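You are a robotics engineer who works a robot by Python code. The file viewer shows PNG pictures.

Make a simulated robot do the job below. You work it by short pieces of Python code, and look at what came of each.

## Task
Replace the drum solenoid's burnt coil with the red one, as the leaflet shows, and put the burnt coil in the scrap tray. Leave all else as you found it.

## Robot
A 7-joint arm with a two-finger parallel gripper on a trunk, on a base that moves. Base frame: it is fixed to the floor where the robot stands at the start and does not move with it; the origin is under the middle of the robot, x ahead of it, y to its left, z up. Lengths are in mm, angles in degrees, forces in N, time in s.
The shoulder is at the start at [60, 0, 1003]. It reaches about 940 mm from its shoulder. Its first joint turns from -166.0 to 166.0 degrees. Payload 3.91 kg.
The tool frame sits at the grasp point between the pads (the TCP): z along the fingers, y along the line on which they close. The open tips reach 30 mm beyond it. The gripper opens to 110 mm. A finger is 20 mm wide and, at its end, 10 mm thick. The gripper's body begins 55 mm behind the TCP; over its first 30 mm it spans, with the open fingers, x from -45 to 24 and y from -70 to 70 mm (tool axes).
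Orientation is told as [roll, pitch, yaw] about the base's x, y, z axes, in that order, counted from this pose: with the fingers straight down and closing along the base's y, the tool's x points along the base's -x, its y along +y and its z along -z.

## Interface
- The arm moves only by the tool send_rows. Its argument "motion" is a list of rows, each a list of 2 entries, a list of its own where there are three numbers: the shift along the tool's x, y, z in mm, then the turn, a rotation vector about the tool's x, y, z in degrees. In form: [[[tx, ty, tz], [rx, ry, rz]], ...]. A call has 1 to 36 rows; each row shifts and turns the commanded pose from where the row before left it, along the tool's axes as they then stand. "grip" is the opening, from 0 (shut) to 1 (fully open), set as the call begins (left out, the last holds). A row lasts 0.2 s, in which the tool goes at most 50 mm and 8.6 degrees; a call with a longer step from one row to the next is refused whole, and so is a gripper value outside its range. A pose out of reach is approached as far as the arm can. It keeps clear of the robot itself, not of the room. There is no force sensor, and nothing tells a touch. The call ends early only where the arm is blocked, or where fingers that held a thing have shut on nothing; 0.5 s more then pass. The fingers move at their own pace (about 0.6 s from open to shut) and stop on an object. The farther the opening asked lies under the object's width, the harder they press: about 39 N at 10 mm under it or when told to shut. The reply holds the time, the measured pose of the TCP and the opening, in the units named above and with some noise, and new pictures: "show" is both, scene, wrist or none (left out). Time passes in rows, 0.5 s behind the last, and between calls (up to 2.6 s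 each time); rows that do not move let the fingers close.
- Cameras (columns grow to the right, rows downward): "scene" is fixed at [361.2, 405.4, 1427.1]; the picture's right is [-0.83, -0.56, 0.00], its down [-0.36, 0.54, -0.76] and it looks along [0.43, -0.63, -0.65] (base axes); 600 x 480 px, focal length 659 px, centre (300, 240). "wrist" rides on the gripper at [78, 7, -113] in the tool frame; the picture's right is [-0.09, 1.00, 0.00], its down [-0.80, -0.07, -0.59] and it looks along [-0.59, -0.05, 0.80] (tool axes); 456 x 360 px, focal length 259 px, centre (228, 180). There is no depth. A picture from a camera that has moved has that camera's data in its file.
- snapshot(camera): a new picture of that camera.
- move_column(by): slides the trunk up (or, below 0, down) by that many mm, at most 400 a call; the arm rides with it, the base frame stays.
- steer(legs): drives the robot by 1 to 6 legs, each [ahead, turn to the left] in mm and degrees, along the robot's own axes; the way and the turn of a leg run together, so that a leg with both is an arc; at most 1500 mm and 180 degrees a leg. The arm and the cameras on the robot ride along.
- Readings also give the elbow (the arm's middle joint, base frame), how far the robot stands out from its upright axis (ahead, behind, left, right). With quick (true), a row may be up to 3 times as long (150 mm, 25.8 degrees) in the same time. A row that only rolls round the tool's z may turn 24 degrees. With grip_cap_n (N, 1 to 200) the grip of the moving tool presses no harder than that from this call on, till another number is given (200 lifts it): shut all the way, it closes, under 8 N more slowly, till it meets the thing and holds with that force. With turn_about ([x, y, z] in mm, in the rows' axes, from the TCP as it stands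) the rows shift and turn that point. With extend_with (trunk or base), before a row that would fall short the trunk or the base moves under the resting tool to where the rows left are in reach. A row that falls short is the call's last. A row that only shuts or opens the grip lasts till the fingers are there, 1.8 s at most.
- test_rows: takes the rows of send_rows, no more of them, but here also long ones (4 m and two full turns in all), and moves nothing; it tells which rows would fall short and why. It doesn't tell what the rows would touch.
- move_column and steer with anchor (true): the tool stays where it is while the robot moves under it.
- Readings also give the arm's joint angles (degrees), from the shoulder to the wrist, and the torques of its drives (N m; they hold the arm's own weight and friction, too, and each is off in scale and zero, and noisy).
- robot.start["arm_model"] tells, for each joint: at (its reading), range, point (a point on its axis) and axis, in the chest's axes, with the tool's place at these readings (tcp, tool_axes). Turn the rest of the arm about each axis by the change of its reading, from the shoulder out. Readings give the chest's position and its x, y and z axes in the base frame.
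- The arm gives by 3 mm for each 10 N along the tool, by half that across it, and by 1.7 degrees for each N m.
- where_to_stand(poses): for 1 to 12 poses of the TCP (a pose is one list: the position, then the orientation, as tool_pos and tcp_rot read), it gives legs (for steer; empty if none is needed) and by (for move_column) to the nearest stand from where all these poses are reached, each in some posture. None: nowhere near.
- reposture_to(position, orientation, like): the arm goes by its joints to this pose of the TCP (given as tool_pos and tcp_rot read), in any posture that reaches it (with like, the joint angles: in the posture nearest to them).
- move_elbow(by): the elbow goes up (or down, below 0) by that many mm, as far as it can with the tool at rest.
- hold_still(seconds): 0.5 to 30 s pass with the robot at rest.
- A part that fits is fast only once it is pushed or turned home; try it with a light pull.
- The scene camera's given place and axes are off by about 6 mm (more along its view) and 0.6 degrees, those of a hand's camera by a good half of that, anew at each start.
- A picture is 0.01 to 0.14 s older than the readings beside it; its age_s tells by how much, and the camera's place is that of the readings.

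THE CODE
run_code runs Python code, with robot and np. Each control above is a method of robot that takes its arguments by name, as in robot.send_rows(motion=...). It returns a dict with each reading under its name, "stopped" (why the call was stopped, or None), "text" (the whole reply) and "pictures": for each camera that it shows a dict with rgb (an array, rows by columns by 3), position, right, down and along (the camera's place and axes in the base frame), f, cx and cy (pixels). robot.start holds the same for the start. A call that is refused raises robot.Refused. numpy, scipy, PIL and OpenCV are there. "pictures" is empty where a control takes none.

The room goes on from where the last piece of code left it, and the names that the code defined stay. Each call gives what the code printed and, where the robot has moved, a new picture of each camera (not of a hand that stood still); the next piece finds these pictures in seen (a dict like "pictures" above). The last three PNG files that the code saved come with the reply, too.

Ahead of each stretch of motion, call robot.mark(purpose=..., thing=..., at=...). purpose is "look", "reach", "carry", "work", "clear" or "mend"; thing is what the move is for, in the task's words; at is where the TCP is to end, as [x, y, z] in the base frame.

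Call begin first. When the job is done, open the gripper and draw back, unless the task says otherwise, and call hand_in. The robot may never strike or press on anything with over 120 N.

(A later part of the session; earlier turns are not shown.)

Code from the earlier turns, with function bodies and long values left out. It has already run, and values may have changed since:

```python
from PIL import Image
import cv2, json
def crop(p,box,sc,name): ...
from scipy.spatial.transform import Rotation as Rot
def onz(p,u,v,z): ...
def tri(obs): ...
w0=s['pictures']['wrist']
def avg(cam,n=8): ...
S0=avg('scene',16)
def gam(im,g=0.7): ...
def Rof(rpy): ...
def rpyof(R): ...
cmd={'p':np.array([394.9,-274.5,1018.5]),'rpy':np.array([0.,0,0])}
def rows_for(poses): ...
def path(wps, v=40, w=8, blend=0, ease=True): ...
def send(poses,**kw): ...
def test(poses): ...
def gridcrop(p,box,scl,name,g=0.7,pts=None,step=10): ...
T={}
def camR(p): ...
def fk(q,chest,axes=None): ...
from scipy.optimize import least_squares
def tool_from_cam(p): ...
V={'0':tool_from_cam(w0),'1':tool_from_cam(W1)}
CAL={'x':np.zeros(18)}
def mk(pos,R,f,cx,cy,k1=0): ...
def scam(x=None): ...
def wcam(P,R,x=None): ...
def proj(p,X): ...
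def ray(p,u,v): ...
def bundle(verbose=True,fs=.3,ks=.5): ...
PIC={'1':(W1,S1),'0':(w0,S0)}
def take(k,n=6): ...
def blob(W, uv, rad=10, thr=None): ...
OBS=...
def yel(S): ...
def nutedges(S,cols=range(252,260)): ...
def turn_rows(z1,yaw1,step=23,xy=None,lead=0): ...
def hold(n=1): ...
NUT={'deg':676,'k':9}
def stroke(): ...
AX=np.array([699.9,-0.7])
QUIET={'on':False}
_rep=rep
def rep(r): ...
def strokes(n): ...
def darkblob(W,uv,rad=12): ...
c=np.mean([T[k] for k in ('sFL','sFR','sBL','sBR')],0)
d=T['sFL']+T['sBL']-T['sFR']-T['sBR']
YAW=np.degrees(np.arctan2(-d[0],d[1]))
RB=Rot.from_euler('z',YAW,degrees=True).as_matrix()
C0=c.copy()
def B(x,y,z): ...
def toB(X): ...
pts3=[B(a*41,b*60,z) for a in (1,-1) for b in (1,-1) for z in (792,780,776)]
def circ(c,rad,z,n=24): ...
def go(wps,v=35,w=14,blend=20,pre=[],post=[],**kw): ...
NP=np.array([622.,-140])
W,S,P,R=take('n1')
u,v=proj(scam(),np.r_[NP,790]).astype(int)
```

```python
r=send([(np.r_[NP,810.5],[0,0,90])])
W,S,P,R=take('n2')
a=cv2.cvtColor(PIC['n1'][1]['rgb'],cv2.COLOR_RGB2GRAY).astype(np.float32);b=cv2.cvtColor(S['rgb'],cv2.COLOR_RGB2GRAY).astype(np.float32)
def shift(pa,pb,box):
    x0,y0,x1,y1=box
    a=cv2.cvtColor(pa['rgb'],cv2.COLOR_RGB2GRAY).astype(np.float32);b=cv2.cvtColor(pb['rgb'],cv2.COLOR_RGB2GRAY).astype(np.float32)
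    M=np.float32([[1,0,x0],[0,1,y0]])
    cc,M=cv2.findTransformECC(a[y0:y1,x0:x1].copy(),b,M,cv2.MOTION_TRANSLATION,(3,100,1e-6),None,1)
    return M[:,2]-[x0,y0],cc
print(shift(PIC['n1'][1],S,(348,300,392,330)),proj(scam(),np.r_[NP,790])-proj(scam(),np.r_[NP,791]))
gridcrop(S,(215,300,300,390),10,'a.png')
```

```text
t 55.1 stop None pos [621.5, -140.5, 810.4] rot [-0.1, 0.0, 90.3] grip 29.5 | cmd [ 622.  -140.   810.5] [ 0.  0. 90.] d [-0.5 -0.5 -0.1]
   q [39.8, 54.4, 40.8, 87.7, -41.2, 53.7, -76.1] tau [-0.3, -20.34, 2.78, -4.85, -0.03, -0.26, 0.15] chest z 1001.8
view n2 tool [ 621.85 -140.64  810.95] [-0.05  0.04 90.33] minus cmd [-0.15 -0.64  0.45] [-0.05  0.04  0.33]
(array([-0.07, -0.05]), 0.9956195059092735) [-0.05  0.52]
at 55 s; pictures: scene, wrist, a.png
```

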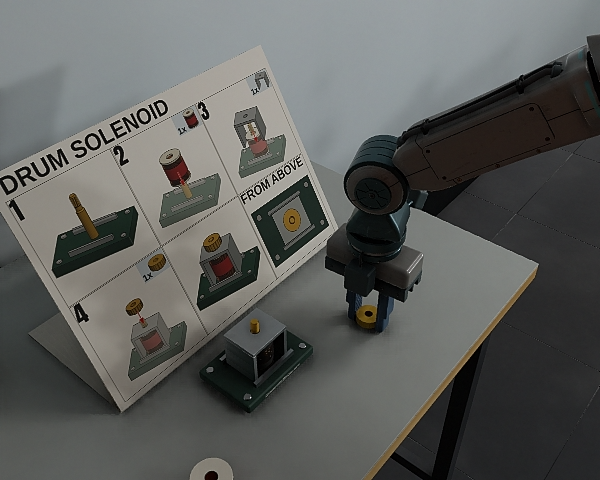

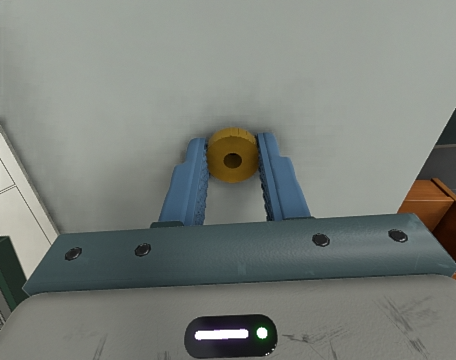

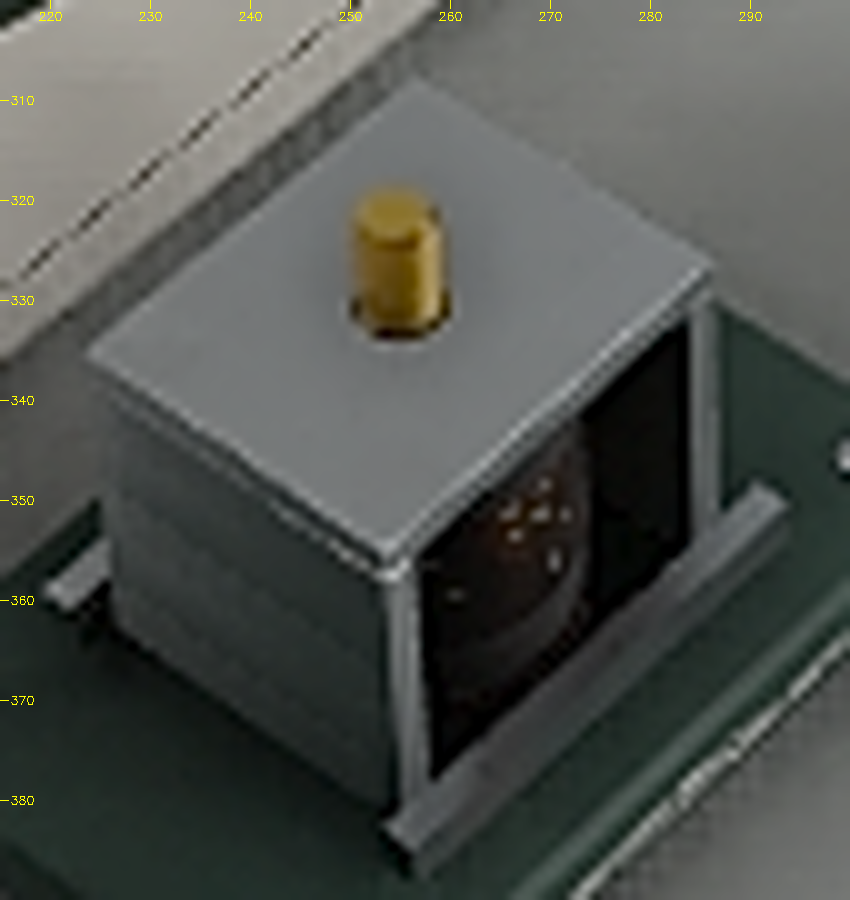

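```python
robot.mark(purpose='clear',thing='knurled nut',at=[622,-140,820])
r=send([(np.r_[NP,812.5],[0,0,90]),(np.r_[NP,813],[0,0,90])],grip=0.72)
robot.mark(purpose='reach',thing='yoke of the drum solenoid',at=[700,-1,845])
r=go([(np.r_[NP,905],[0,0,80]),(np.r_[AX,915],[0,0,YAW]),(np.r_[AX,862],[0,0,YAW])],w=8.4,blend=25,
     post=[(np.r_[AX,852],[0,0,YAW]),(np.r_[AX,847.5],[0,0,YAW])])
W,S,P,R=take('y1')
def locate(W,P,R,names=('sFL','sFR','sBL','sBR'),extra=[],rad=10):
    ob=[]
    for n in names:
        uv0=proj(wcam(P,R),T[n]);uv,a=blob(W,uv0,rad)
        print('  ',n,uv-uv0,a);ob.append((T[n],uv))
    ob+=extra
    def res(z):
        C=wcam(P+z[:3],Rot.from_rotvec(z[3:],degrees=True).as_matrix()@R)
        return np.r_[np.concatenate([(proj(C,X)-uv)/.4 for X,uv in ob]),z/[.7,.7,.6,.1,.1,.1]]
    z=least_squares(res,np.zeros(6),loss='soft_l1').x
    R2=Rot.from_rotvec(z[3:],degrees=True).as_matrix()@R
    print('  located',P+z[:3],rpyof(R2),'in plate axes',toB(P+z[:3]))
    return P+z[:3],R2
P,R=locate(W,P,R,('sFL','sFR'),rad=12)
gridcrop(W,(120,50,340,230),5,'a.png',pts=[proj(wcam(P,R),P+R@[0,0,P[2]-z]) for z in (842.4,858.3)])
```

```text
t 55.7 stop None pos [621.5, -140.5, 810.8] rot [-0.1, -0.1, 90.0] grip 79.1 | cmd [ 622. -140.  813.] [ 0.  0. 90.] d [-0.5 -0.5 -2.2]
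   q [39.8, 54.3, 40.7, 87.7, -41.0, 53.7, -75.9] tau [0.74, -23.44, 3.9, -5.41, -0.06, -0.07, 0.09] chest z 1001.6
t 59.4 stop None pos [700.4, 1.3, 844.2] rot [0.0, 0.2, -5.9] grip 79.1 | cmd [699.9  -0.7 847.5] [ 0.    0.   -5.88] d [ 0.5  2.  -3.3]
   q [12.3, 54.5, 22.8, 69.7, -21.3, 60.2, 18.4] tau [0.39, -26.62, 1.35, -6.52, 0.05, 0.02, 0.11] chest z 1003.1
view y1 tool [699.79  -0.19 845.41] [-0.08  0.29 -5.99] minus cmd [-0.11  0.51 -2.09] [-0.08  0.29 -0.11]
   sFL [-0.04  1.15] 166.34375
   sFR [-0.13  0.39] 146.984375
  located [699.44  -0.05 845.22] [-0.09  0.3  -5.94] in plate axes [ -0.84   0.79 845.22]
at 59 s; pictures: scene, wrist, a.png
```

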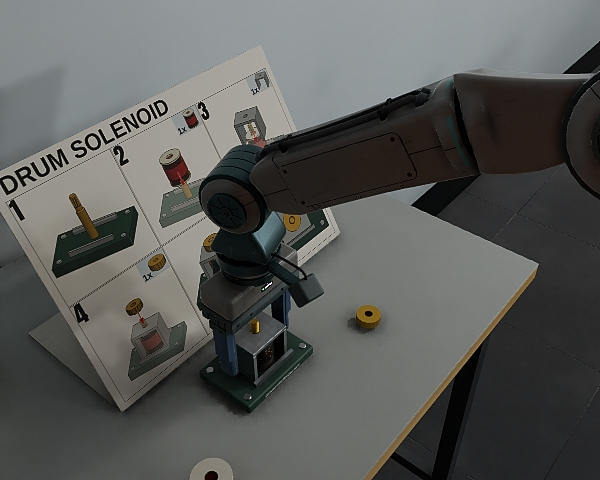

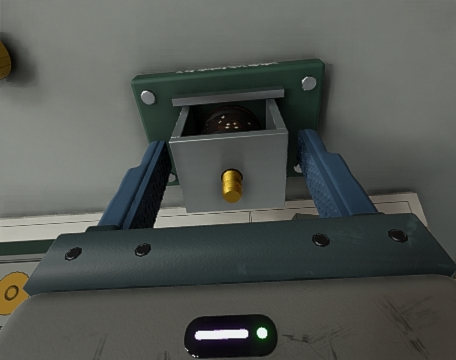

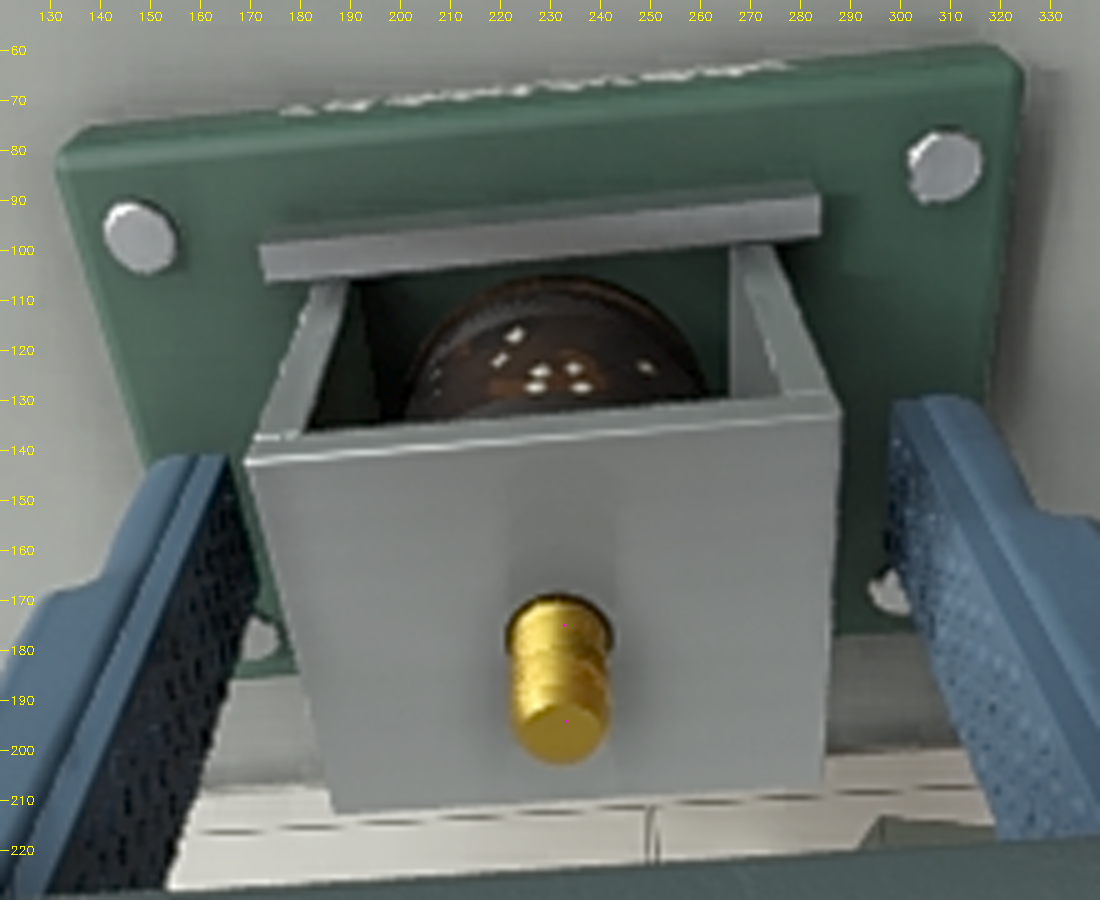

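```python
AY=AX+[0.9,-0.7]
robot.mark(purpose='reach',thing='yoke of the drum solenoid',at=[700,-1,845])
r=send([(np.r_[AY,847.5],[0,0,YAW])]*3,grip=0)
W,S,P,R=take('y2');YREF=locate(W,P,R,('sFL','sFR'),rad=12)
gridcrop(W,(120,50,340,230),5,'a.png',pts=[proj(wcam(P,R),P+R@[0,0,P[2]-z]) for z in (842.4,858.3)])
assert 53<r['grip_width']<59
robot.mark(purpose='carry',thing='yoke',at=[700,-1,905])
r=send([(np.r_[AY,z],[0,0,YAW]) for z in (851,858,868)])
W,S,P,R=take('y3')
gridcrop(W,(120,50,340,230),5,'b.png')
gridcrop(S,(195,270,320,400),6,'c.png')
```

```text
t 60.4 stop None pos [700.3, 0.3, 844.7] rot [0.2, 0.1, -6.0] grip 58.0 | cmd [700.8  -1.4 847.5] [ 0.    0.   -5.88] d [-0.5  1.7 -2.8]
   q [12.4, 54.5, 22.9, 69.6, -21.2, 60.0, 18.2] tau [-0.02, -26.06, 1.18, -6.93, -0.05, 0.09, 0.13] chest z 1003.1
view y2 tool [700.59  -0.17 844.89] [ 0.27  0.13 -5.93] minus cmd [-0.21  1.23 -2.61] [ 0.27  0.13 -0.05]
   sFL [1.64 0.45] 170.296875
   sFR [ 1.59 -0.16] 146.15625
  located [700.34  -1.05 844.87] [ 0.24  0.13 -5.89] in plate axes [  0.15  -0.11 844.87]
t 61.4 stop None pos [702.1, -1.8, 864.9] rot [0.2, 0.1, -6.0] grip 58.1 | cmd [700.8  -1.4 868. ] [ 0.    0.   -5.88] d [ 1.3 -0.4 -3.1]
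   q [12.6, 53.1, 23.1, 69.0, -20.6, 61.9, 17.7] tau [0.91, -28.67, 1.53, -7.74, 0.02, -0.06, 0.1] chest z 1003.1
view y3 tool [701.51  -1.   864.41] [ 0.22  0.12 -5.88] minus cmd [ 0.71  0.4  -3.59] [ 0.22  0.12 -0.  ]
at 61 s; pictures: scene, wrist, a.png, b.png, c.png
```

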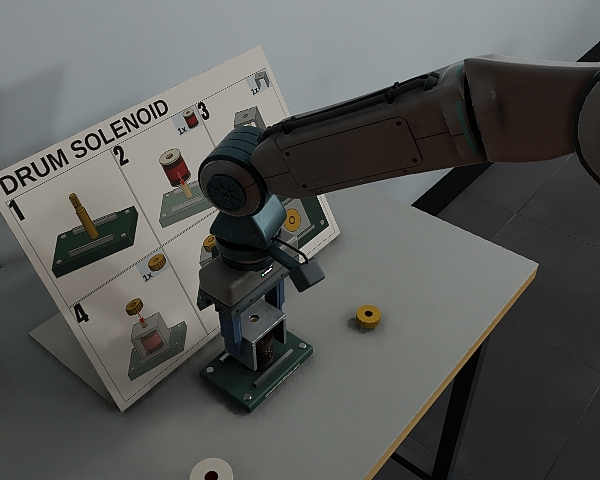

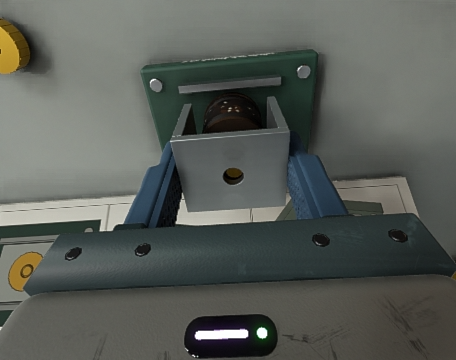

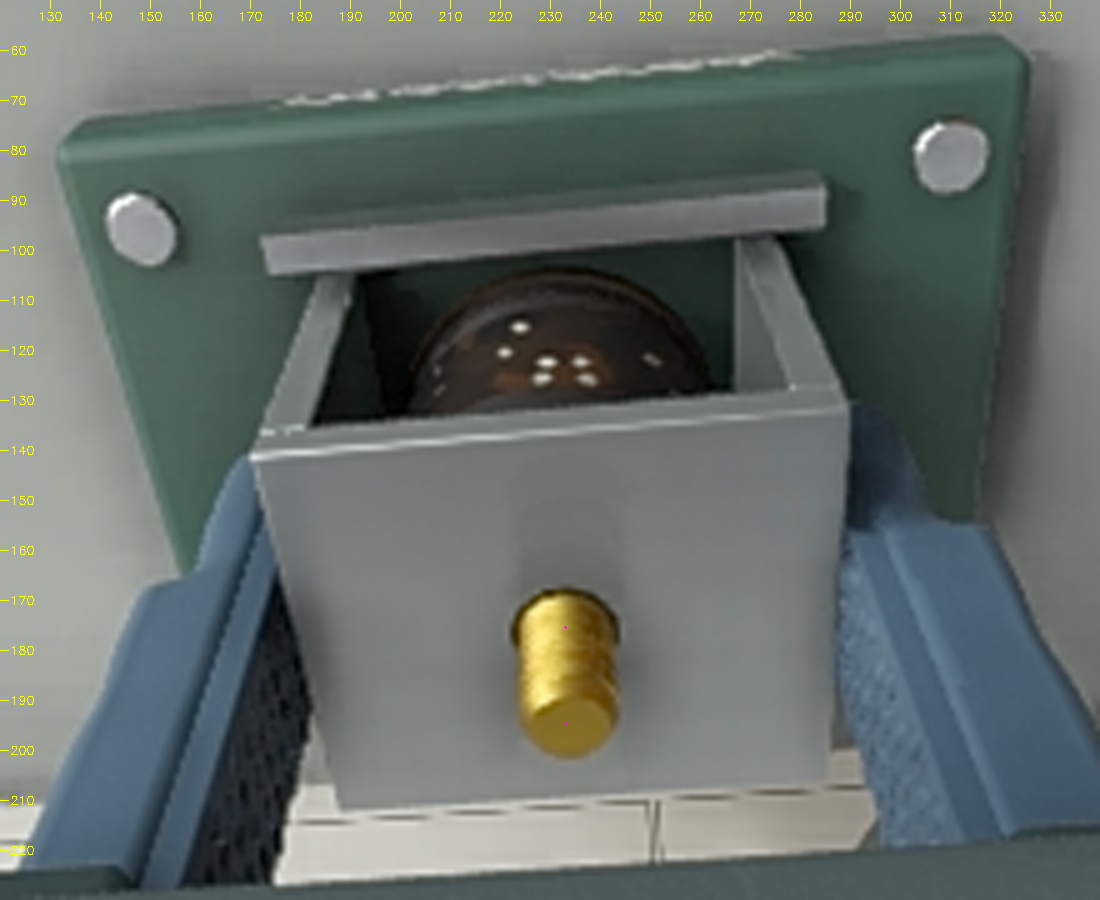

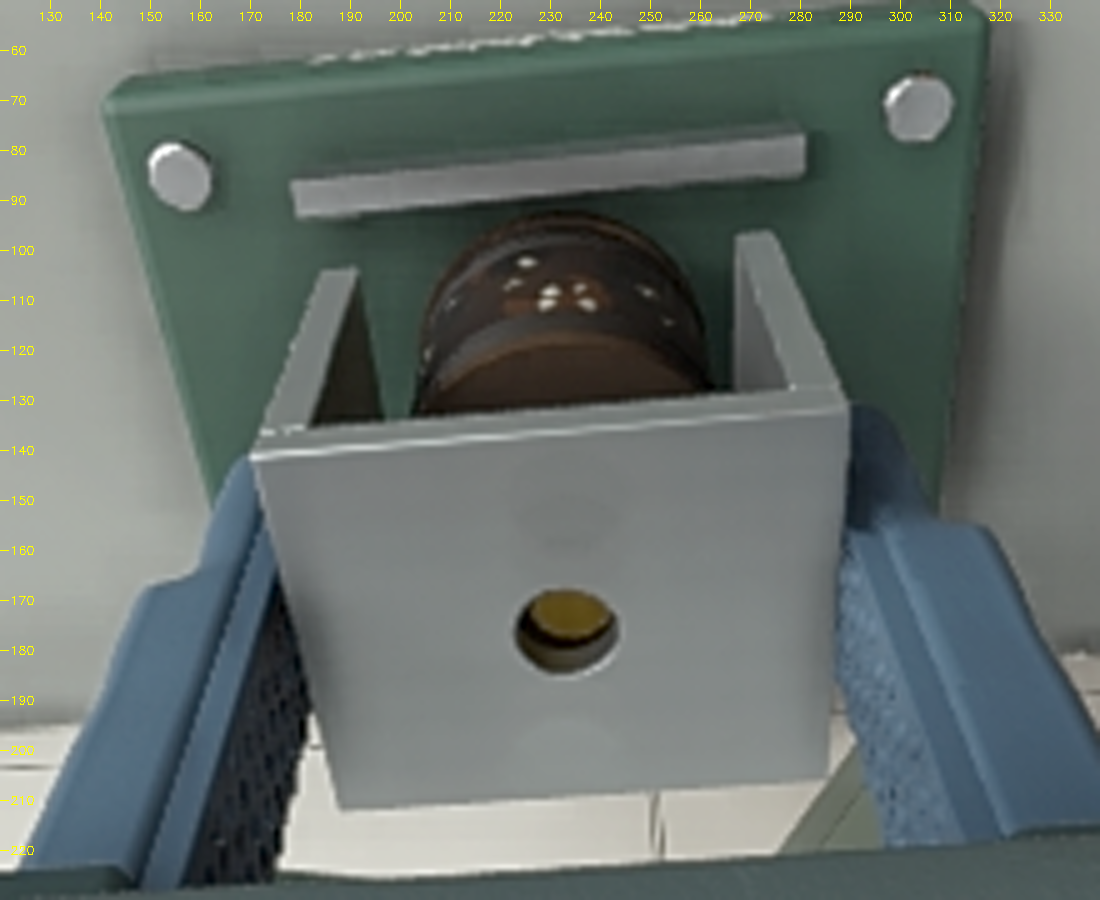

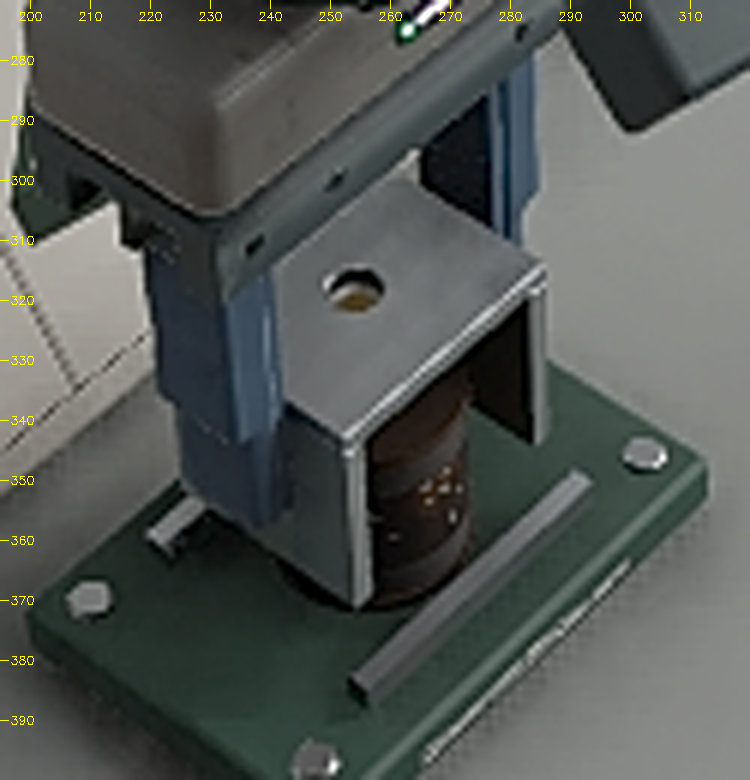

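```python
locate(W,P,R,('sFL','sFR'),rad=12)
YP=np.array([592.,-35])
robot.mark(purpose='carry',thing='yoke',at=[592,-35,831])
r=go([(np.r_[AY,922],[0,0,YAW]),(np.r_[YP,905],[0,0,YAW]),(np.r_[YP,843],[0,0,YAW])],v=30,w=8.4,blend=25,
     post=[(np.r_[YP,836],[0,0,YAW]),(np.r_[YP,832],[0,0,YAW])])
W,S,P,R=take('y4')
print(shift(PIC['y3'][0],W,(185,150,280,205)))
gridcrop(S,(195,290,370,440),6,'a.png',pts=[proj(scam(),X) for X in circ(C0,21.5,837.5)])
```

```text
sFL [1.21 0.86] 144.71875
   sFR [1.33 0.36] 127.46875
  located [701.01  -1.68 864.37] [ 0.2   0.13 -5.85] in plate axes [  0.89  -0.67 864.37]
t 63.9 stop None pos [592.2, -34.8, 830.7] rot [0.1, 0.1, -6.0] grip 58.1 | cmd [592. -35. 832.] [ 0.    0.   -5.88] d [ 0.2  0.2 -1.3]
   q [20.0, 41.9, 22.5, 98.3, -21.4, 44.1, 18.7] tau [0.31, -20.72, 1.61, -4.98, 0.33, 0.01, 0.04] chest z 1003.5
view y4 tool [591.68 -35.77 830.32] [ 0.13  0.12 -5.95] minus cmd [-0.32 -0.77 -1.68] [ 0.13  0.12 -0.07]
(array([-0.04,  0.04]), 0.9160396747841281)
at 64 s; pictures: scene, wrist, a.png
```

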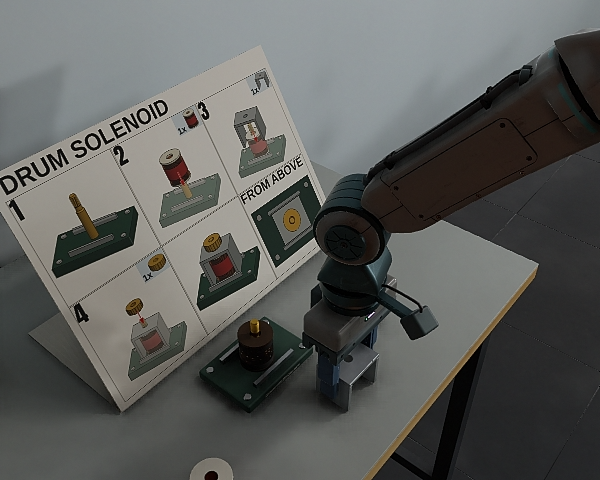

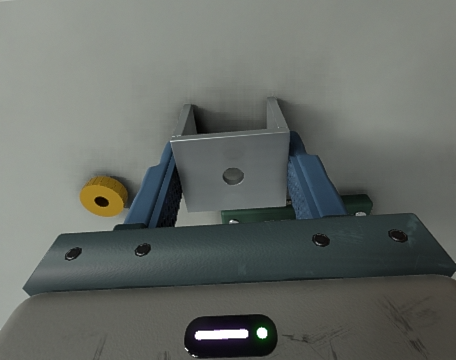

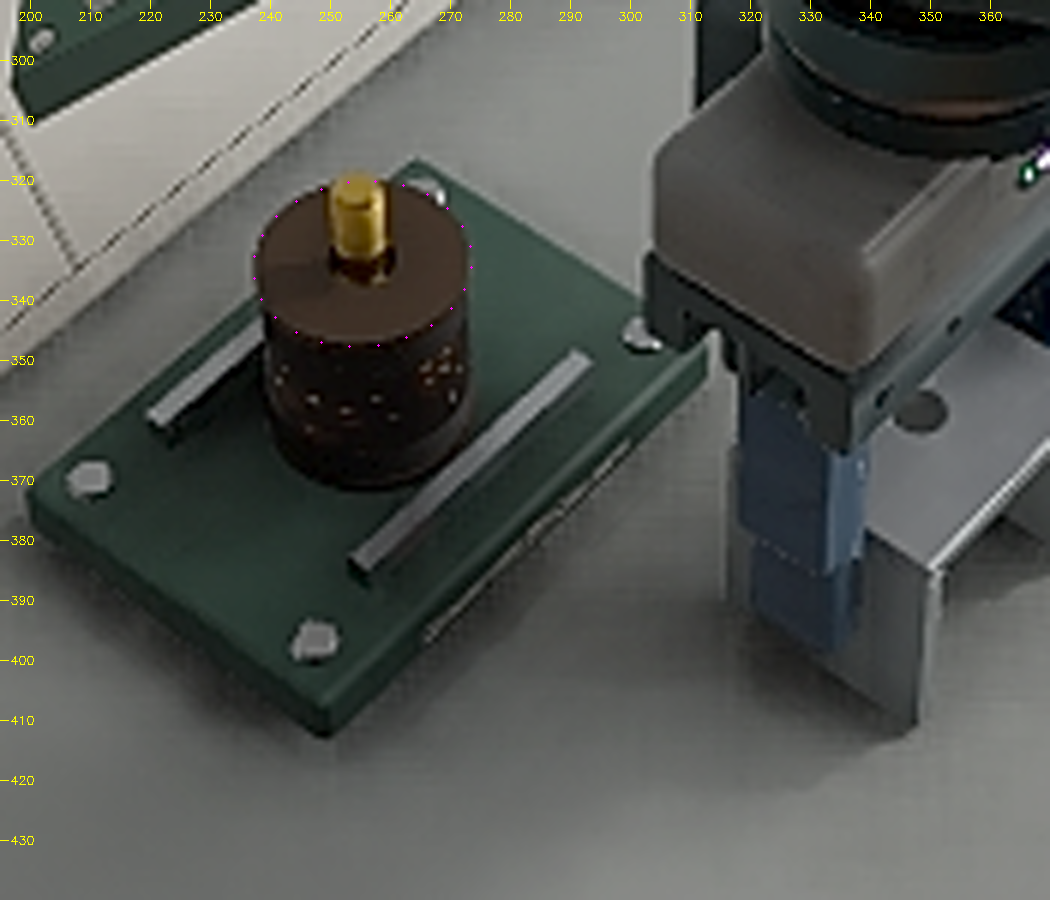

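```python
robot.mark(purpose='clear',thing='yoke',at=[592,-35,835])
r=send([(np.r_[YP,833],[0,0,YAW])]*2,grip=0.68)
W,S,P,R=take('y5');print('yoke shift at release (scene)',shift(PIC['y4'][1],S,(340,375,378,412)))
robot.mark(purpose='reach',thing='burnt coil',at=[700,-1,838])
r=go([(np.r_[YP,905],[0,0,YAW]),(np.r_[AY,910],[0,0,YAW]),(np.r_[AY,850],[0,0,YAW])],v=32,w=8.4,blend=30,
     post=[(np.r_[AY,840.5],[0,0,YAW])])
W,S,P,R=take('c1');P,R=locate(W,P,R,('sFL','sFR'),rad=12)
gridcrop(W,(120,50,340,230),5,'a.png',pts=[proj(wcam(P,R),P+R@[0,0,P[2]-z]) for z in (837.5,858.3)]+[proj(wcam(P,R),X) for X in circ(C0,21.5,837.5)])
```

```text
t 64.4 stop None pos [592.0, -34.5, 830.4] rot [0.1, 0.1, -6.0] grip 74.7 | cmd [592. -35. 833.] [ 0.    0.   -5.88] d [ 0.   0.5 -2.6]
   q [19.9, 41.9, 22.5, 98.4, -21.4, 44.1, 18.7] tau [0.73, -22.07, 1.21, -5.59, 0.11, 0.06, 0.11] chest z 1003.4
view y5 tool [591.47 -35.48 830.05] [ 0.1   0.17 -5.92] minus cmd [-0.53 -0.48 -2.95] [ 0.1   0.17 -0.04]
yoke shift at release (scene) (array([0. , 0.3]), 0.9846589208241309)
t 66.7 stop None pos [700.2, 0.0, 837.6] rot [0.1, 0.1, -6.0] grip 74.7 | cmd [700.8  -1.4 840.5] [ 0.    0.   -5.88] d [-0.6  1.4 -2.9]
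   q [12.4, 55.0, 22.8, 70.1, -21.6, 59.0, 18.5] tau [0.56, -26.52, 1.61, -6.37, 0.1, -0.02, 0.09] chest z 1003.7
view c1 tool [699.97  -1.63 835.98] [-0.01  0.01 -5.93] minus cmd [-0.83 -0.23 -4.52] [-0.01  0.01 -0.05]
   sFL [-1.69  0.18] 171.359375
   sFR [-0.12 -0.46] 157.625
  located [699.81  -1.09 836.95] [-0.01  0.02 -5.9 ] in plate axes [ -0.36  -0.21 836.95]
at 67 s; pictures: scene, wrist, a.png
```

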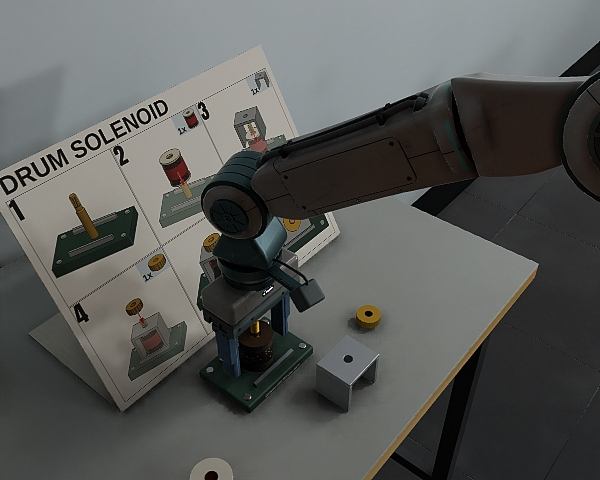

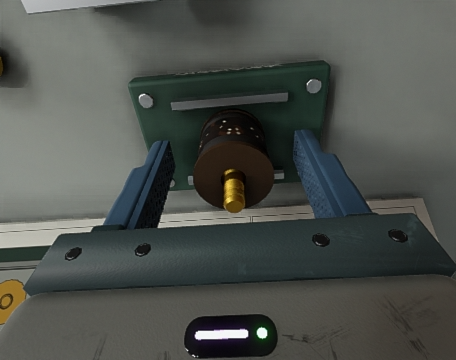

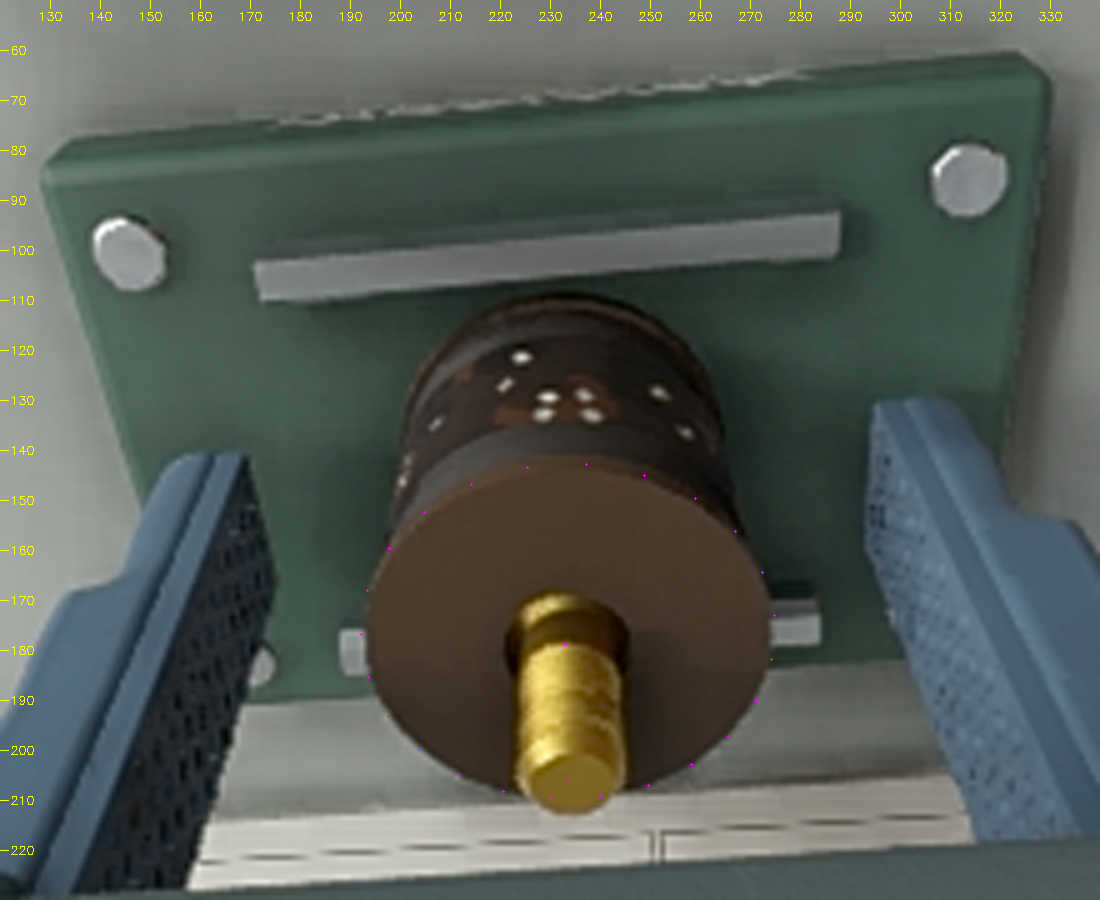

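```python
print('yellow foot',onz(wcam(*CAL['vp']['5']),453,254.5,778.3))
robot.mark(purpose='reach',thing='burnt coil',at=[700,-1,838])
r=send(hold(3),grip=0)
W,S,P,R=take('c2');CREF=locate(W,P,R,('sFL','sFR'),rad=12)
assert 38<r['grip_width']<46
robot.mark(purpose='carry',thing='burnt coil',at=[700,-1,915])
r=send([(np.r_[AX+[.3,-.2],z],[0,0,YAW]) for z in (844,850)])
if r['tool_pos'][2]>844.5 and not r['stopped']:
    r=send([(np.r_[AX,z],[0,0,YAW]) for z in (862,880,900,914)])
W,S,P,R=take('c3');locate(W,P,R,('sFL','sFR'),rad=12)
gridcrop(PIC['c2'][0],(120,50,340,230),5,'a.png')
gridcrop(W,(120,20,340,230),5,'b.png')
gridcrop(S,(195,250,320,400),6,'c.png')
```

```text
yellow foot [940.17 241.43 778.3 ]
t 67.6 stop None pos [700.3, 0.1, 837.3] rot [0.1, 0.1, -6.0] grip 42.7 | cmd [700.8  -1.4 840.5] [ 0.    0.   -5.88] d [-0.5  1.5 -3.2]
   q [12.4, 55.0, 22.7, 70.1, -21.5, 59.0, 18.5] tau [0.62, -26.59, 1.57, -6.33, 0.05, -0.12, 0.16] chest z 1003.7
view c2 tool [700.07  -1.43 835.69] [ 0.    0.01 -5.95] minus cmd [-0.73 -0.03 -4.81] [ 0.    0.01 -0.07]
   sFL [-1.46  0.18] 169.453125
   sFR [ 0.49 -0.65] 153.75
  located [699.82  -1.11 837.  ] [-0.    0.02 -5.91] in plate axes [ -0.36  -0.22 837.  ]
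t 68.5 stop None pos [699.1, 0.6, 845.0] rot [0.1, 0.1, -6.0] grip 42.7 | cmd [700.2  -0.9 850. ] [ 0.    0.   -5.88] d [-1.1  1.5 -5. ]
   q [12.4, 54.3, 22.9, 69.9, -21.2, 59.9, 18.3] tau [0.19, -28.32, 1.88, -7.23, 0.07, 0.02, 0.17] chest z 1003.6
t 69.6 stop None pos [700.9, 0.5, 912.1] rot [0.1, 0.0, -6.0] grip 42.7 | cmd [699.9  -0.7 914. ] [ 0.    0.   -5.88] d [ 1.   1.2 -1.9]
   q [12.5, 49.8, 23.6, 67.1, -19.3, 66.8, 17.0] tau [0.29, -26.38, 1.66, -8.11, 0.13, 0.12, 0.09] chest z 1003.6
view c3 tool [699.9    0.74 912.92] [ 0.11  0.05 -5.98] minus cmd [-0.    1.44 -1.08] [ 0.11  0.05 -0.1 ]
   sFL [1.4  0.02] 101.5
   sFR [-0.01 -0.56] 90.0625
  located [700.08   0.33 912.56] [ 0.09  0.04 -5.94] in plate axes [ -0.24   1.24 912.56]
at 70 s; pictures: scene, wrist, a.png, b.png, c.png
```

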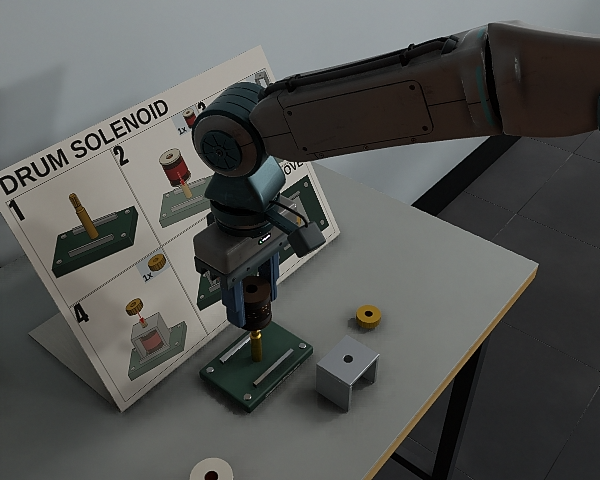

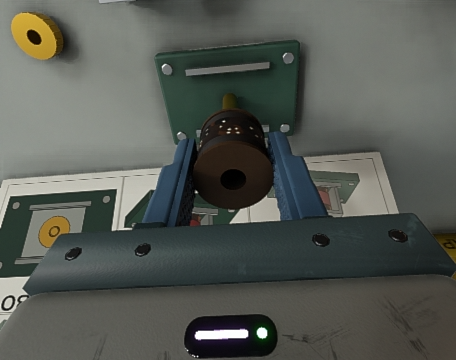

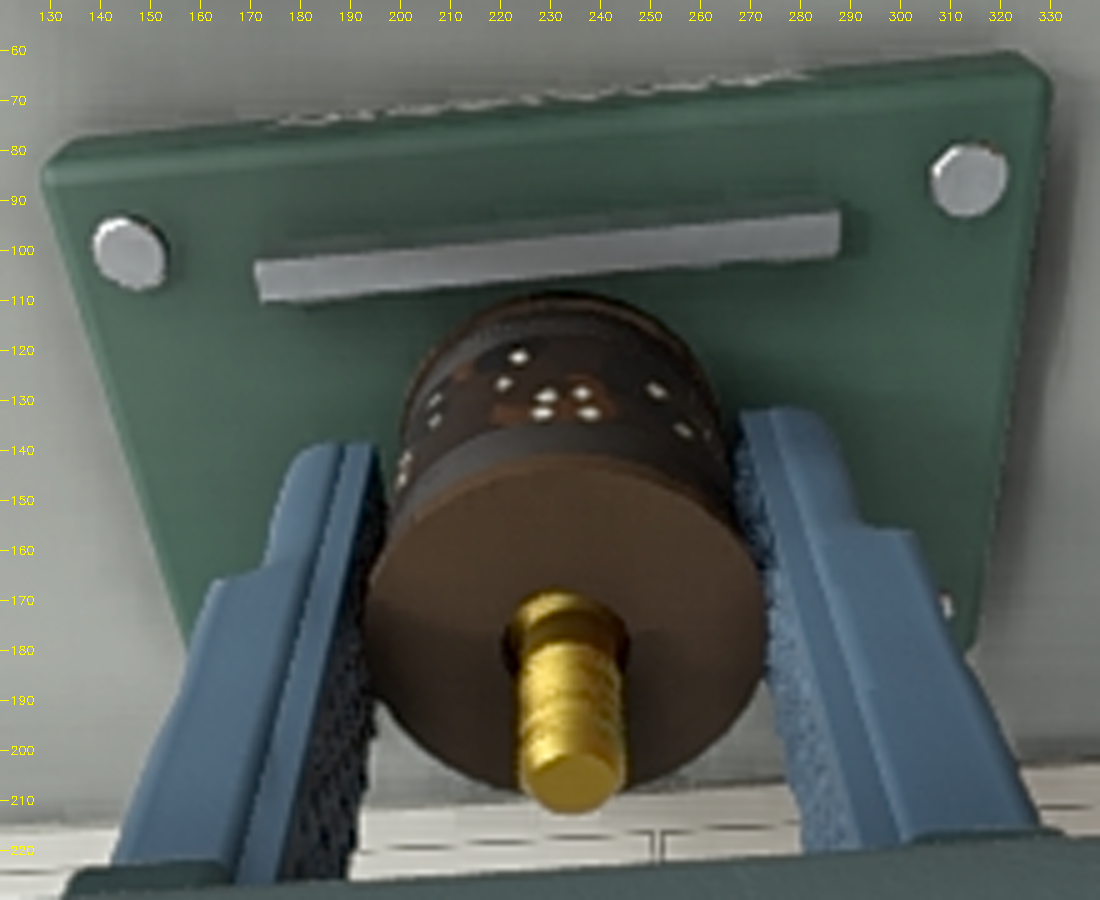

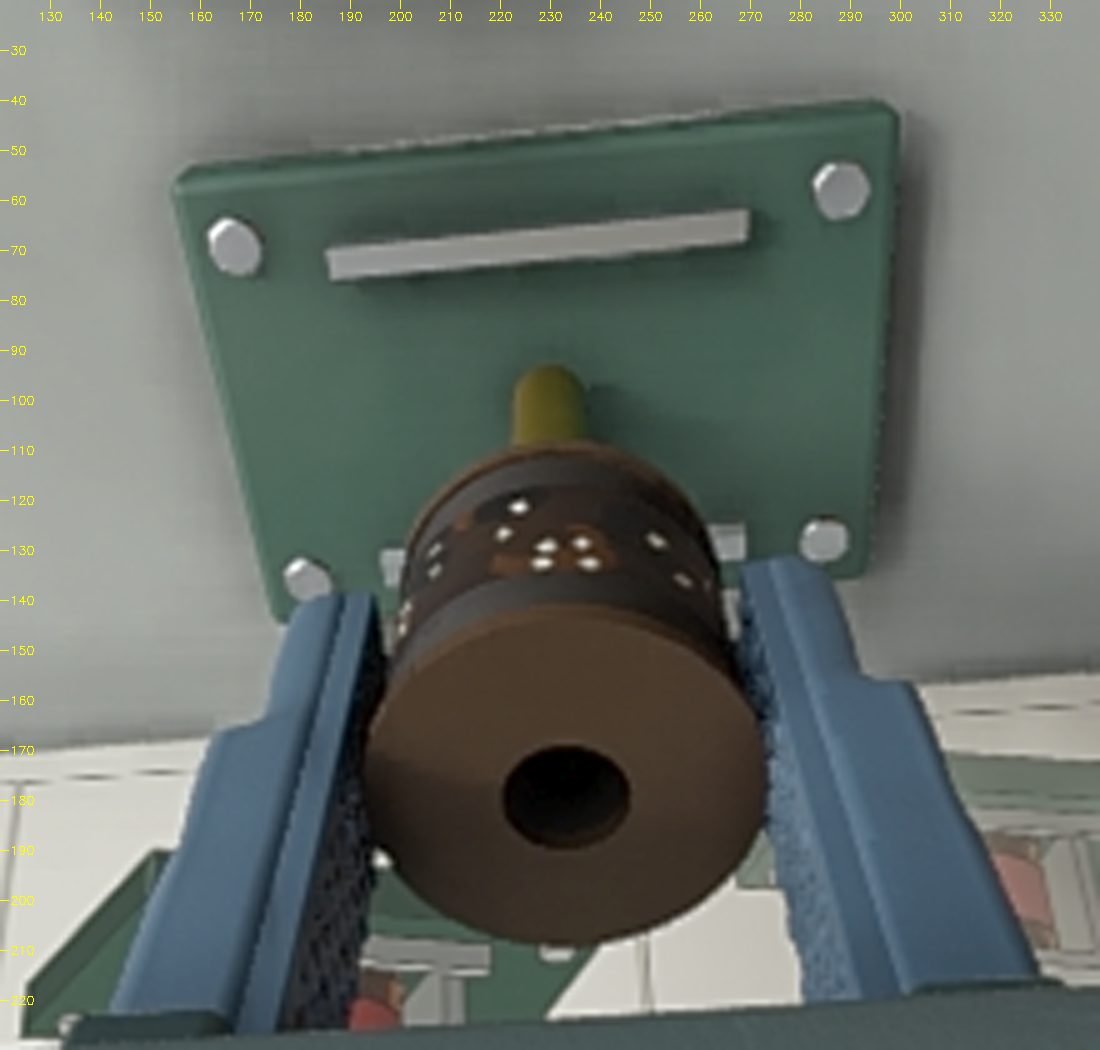

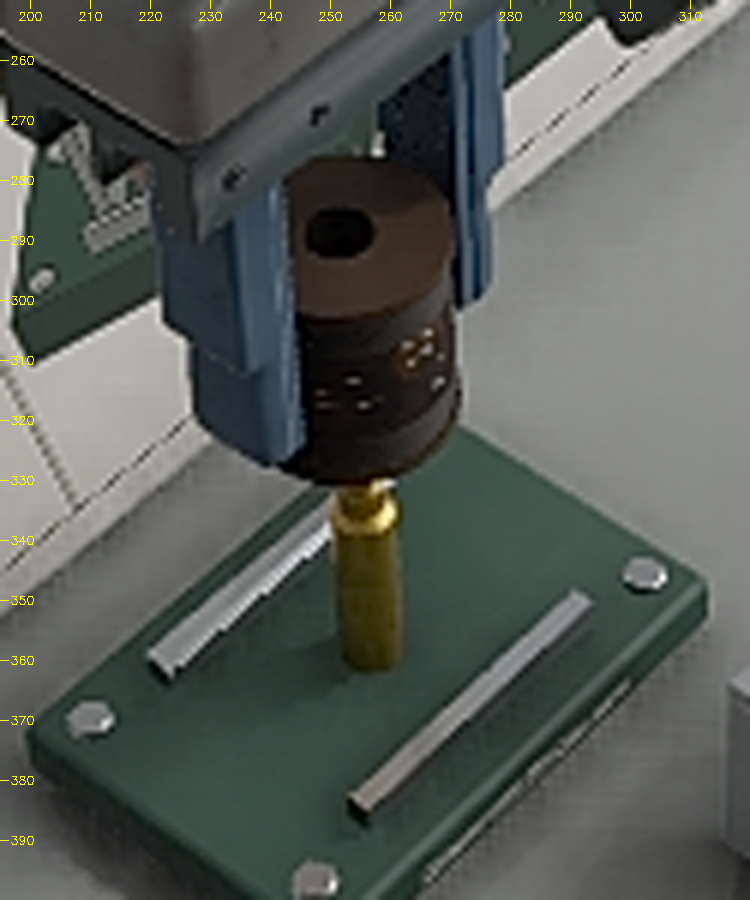

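```python
robot.mark(purpose='carry',thing='burnt coil',at=[725,170,1010])
r=go([([725,170,1010],[0,-10,-12])],v=38,w=8)
W,S,P,R=take('t1')
gridcrop(W,(0,0,456,280),3,'a.png',step=20)
print(r['text'])
```

```text
t 71.4 stop None pos [722.8, 170.9, 1007.7] rot [-0.1, -10.1, -11.8] grip 42.7 | cmd [ 725.  170. 1010.] [  0. -10. -12.] d [-2.2  0.9 -2.3]
   q [-5.9, 48.0, 22.2, 54.0, -22.7, 72.5, 37.2] tau [0.78, -28.23, 1.39, -8.35, 0.0, -0.28, 0.07] chest z 1003.3
view t1 tool [ 723.96  170.63 1006.65] [ -0.   -10.06 -11.79] minus cmd [-1.04  0.63 -3.35] [-0.   -0.06  0.21]
clock: 71.4
tool_pos: [722.8, 170.9, 1007.7]
tcp_rot: [-0.1, -10.1, -11.8]
grip_width: 42.7
joint angles: [-5.9, 48.0, 22.2, 54.0, -22.7, 72.5, 37.2]
joint torques: [0.78, -28.23, 1.39, -8.35, 0.0, -0.28, 0.07]
elbow: [364.7, 46.5, 1234.0]
joints allow a turn about the tool's z of: [150.0, -220.0]
trunk travel left (down, up): [-448.0, 162.0]
robot x, y, heading: [1.2, 1.1, 0.1]
stands out: [760.0, 250.0, 258.0, 258.0]
chest position: [0.2, 0.8, 1003.3]
chest axes: [[1.0, 0.0001, -0.0004], [-0.0001, 1.0, 0.0], [0.0004, 0.0, 1.0]]
at 71 s; pictures: scene, wrist, a.png
```

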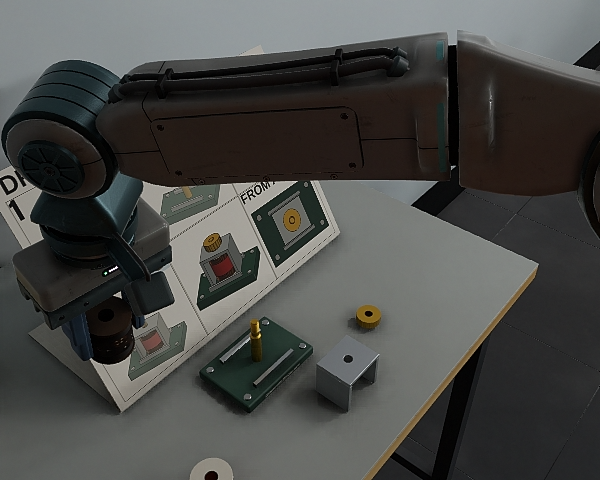

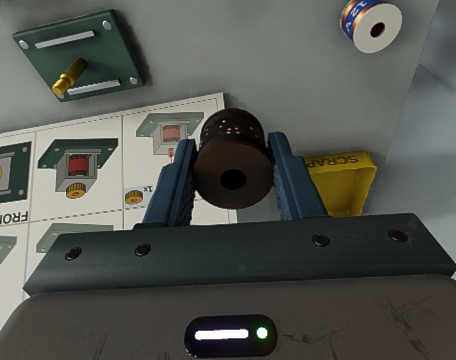

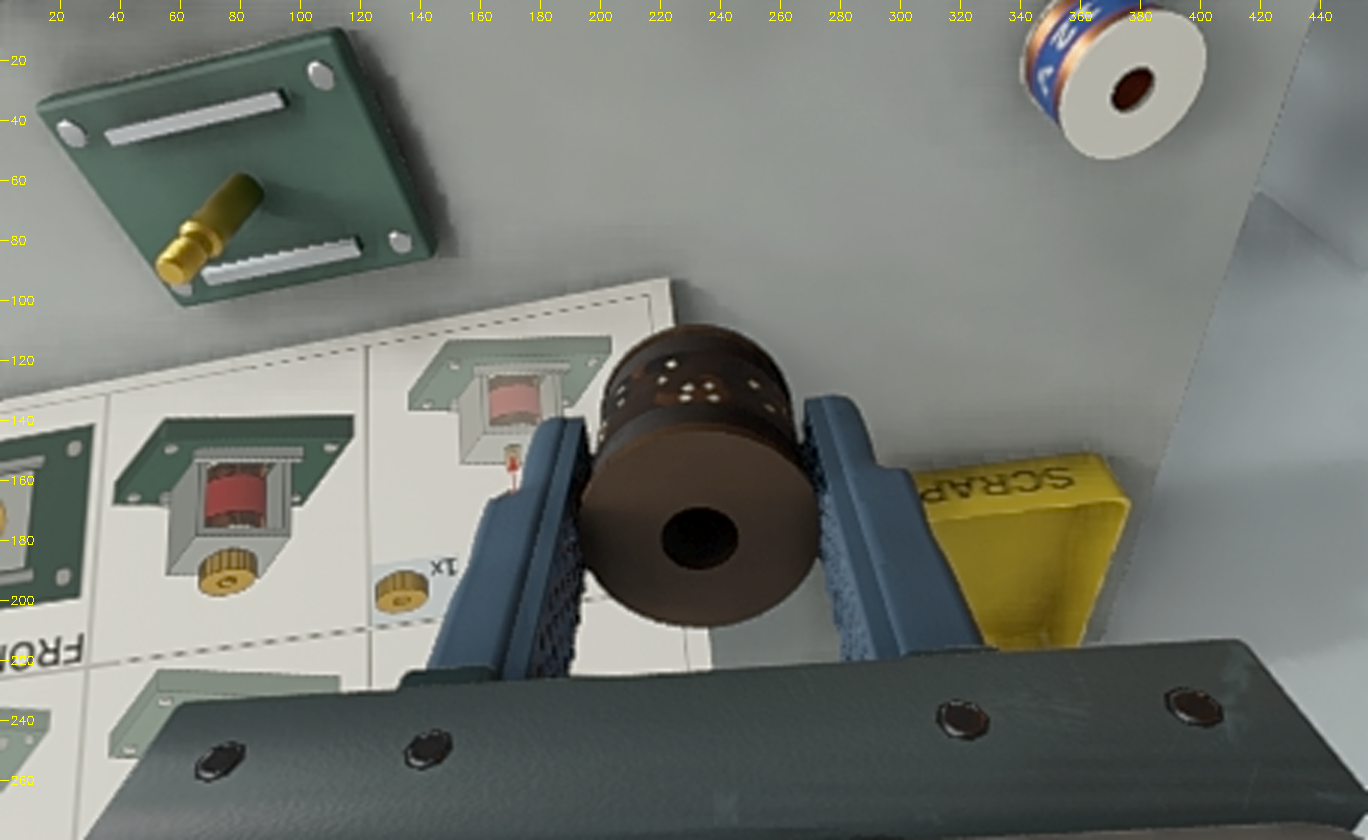

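```python
C=wcam(P,R);ZT=778.3
for n,uv in dict(footL=(366,151),footR=(305,157),tabedge1=(438,0),tabedge2=(367,213),leafL=(223,92.5),floorfar=(350,212)).items(): print(n,onz(C,*uv,ZT))
for h in (25,30,35,40): print(h,onz(C,377,166,ZT+h),onz(C,310,172,ZT+h),onz(C,361,213,ZT+h))
print('blue',onz(C,377.5,29.5,824))
gridcrop(W,(270,120,410,240),8,'a.png')
# wooden thing by the table
C0w=wcam(*CAL['vp']['0']);C1w=wcam(*CAL['vp']['1'])
for uv in [(392,60),(415,58),(455,75),(393,121),(215,52),(200,120)]: print('w0',uv,onz(C0w,*uv,0))
for uv in [(321,10),(345,7),(390,15),(420,12),(131,27)]: print('w1',uv,onz(C1w,*uv,0))
gridcrop(w0,(150,0,456,140),4,'b.png',g=.5,step=20)
gridcrop(PIC['3'][0],(0,130,150,330),5,'c.png',g=.5,step=20)
for e in ([0,0,-6],[0,-20,15],[0,-35,15]):
    print(e,robot.where_to_stand(poses=[[995,290,826]+e])['text'])
```

```text
footL [957.44 335.46 778.3 ]
footR [940.89 238.92 778.3 ]
tabedge1 [758.43 391.22 778.3 ]
tabedge2 [1140.87  351.78  778.3 ]
leafL [791.3  143.37 778.3 ]
floorfar [1126.1   317.07  778.3 ]
25 [970.62 344.07 803.3 ] [952.26 240.68 803.3 ] [1097.59  328.37  803.3 ]
30 [964.88 341.57 808.3 ] [946.83 239.92 808.3 ] [1089.72  326.13  808.3 ]
35 [959.14 339.06 813.3 ] [941.4  239.15 813.3 ] [1081.84  323.89  813.3 ]
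40 [953.4  336.56 818.3 ] [935.97 238.39 818.3 ] [1073.96  321.65  818.3 ]
blue [750.07 313.52 824.  ]
w0 (392, 60) [603.52 365.6    0.  ]
w0 (415, 58) [603.79 455.36   0.  ]
w0 (455, 75) [685.52 643.38   0.  ]
w0 (393, 121) [873.21 445.65   0.  ]
w0 (215, 52) [ 512.72 -341.91    0.  ]
w0 (200, 120) [ 791.6  -444.61    0.  ]
w1 (321, 10) [594.52 362.21   0.  ]
w1 (345, 7) [601.73 446.75   0.  ]
w1 (390, 15) [658.14 609.59   0.  ]
w1 (420, 12) [669.13 714.7    0.  ]
w1 (131, 27) [ 512.89 -336.37    0.  ]
[0, 0, -6] legs: [[450.0, 0.0]]
by: 100.0
[0, -20, 15] legs: [[0.0, 26.6], [335.4, 0.0], [0.0, -26.6]]
by: 0.0
[0, -35, 15] legs: [[300.0, 0.0]]
by: 0.0
at 71 s; pictures: scene, wrist, a.png, b.png, c.png
```

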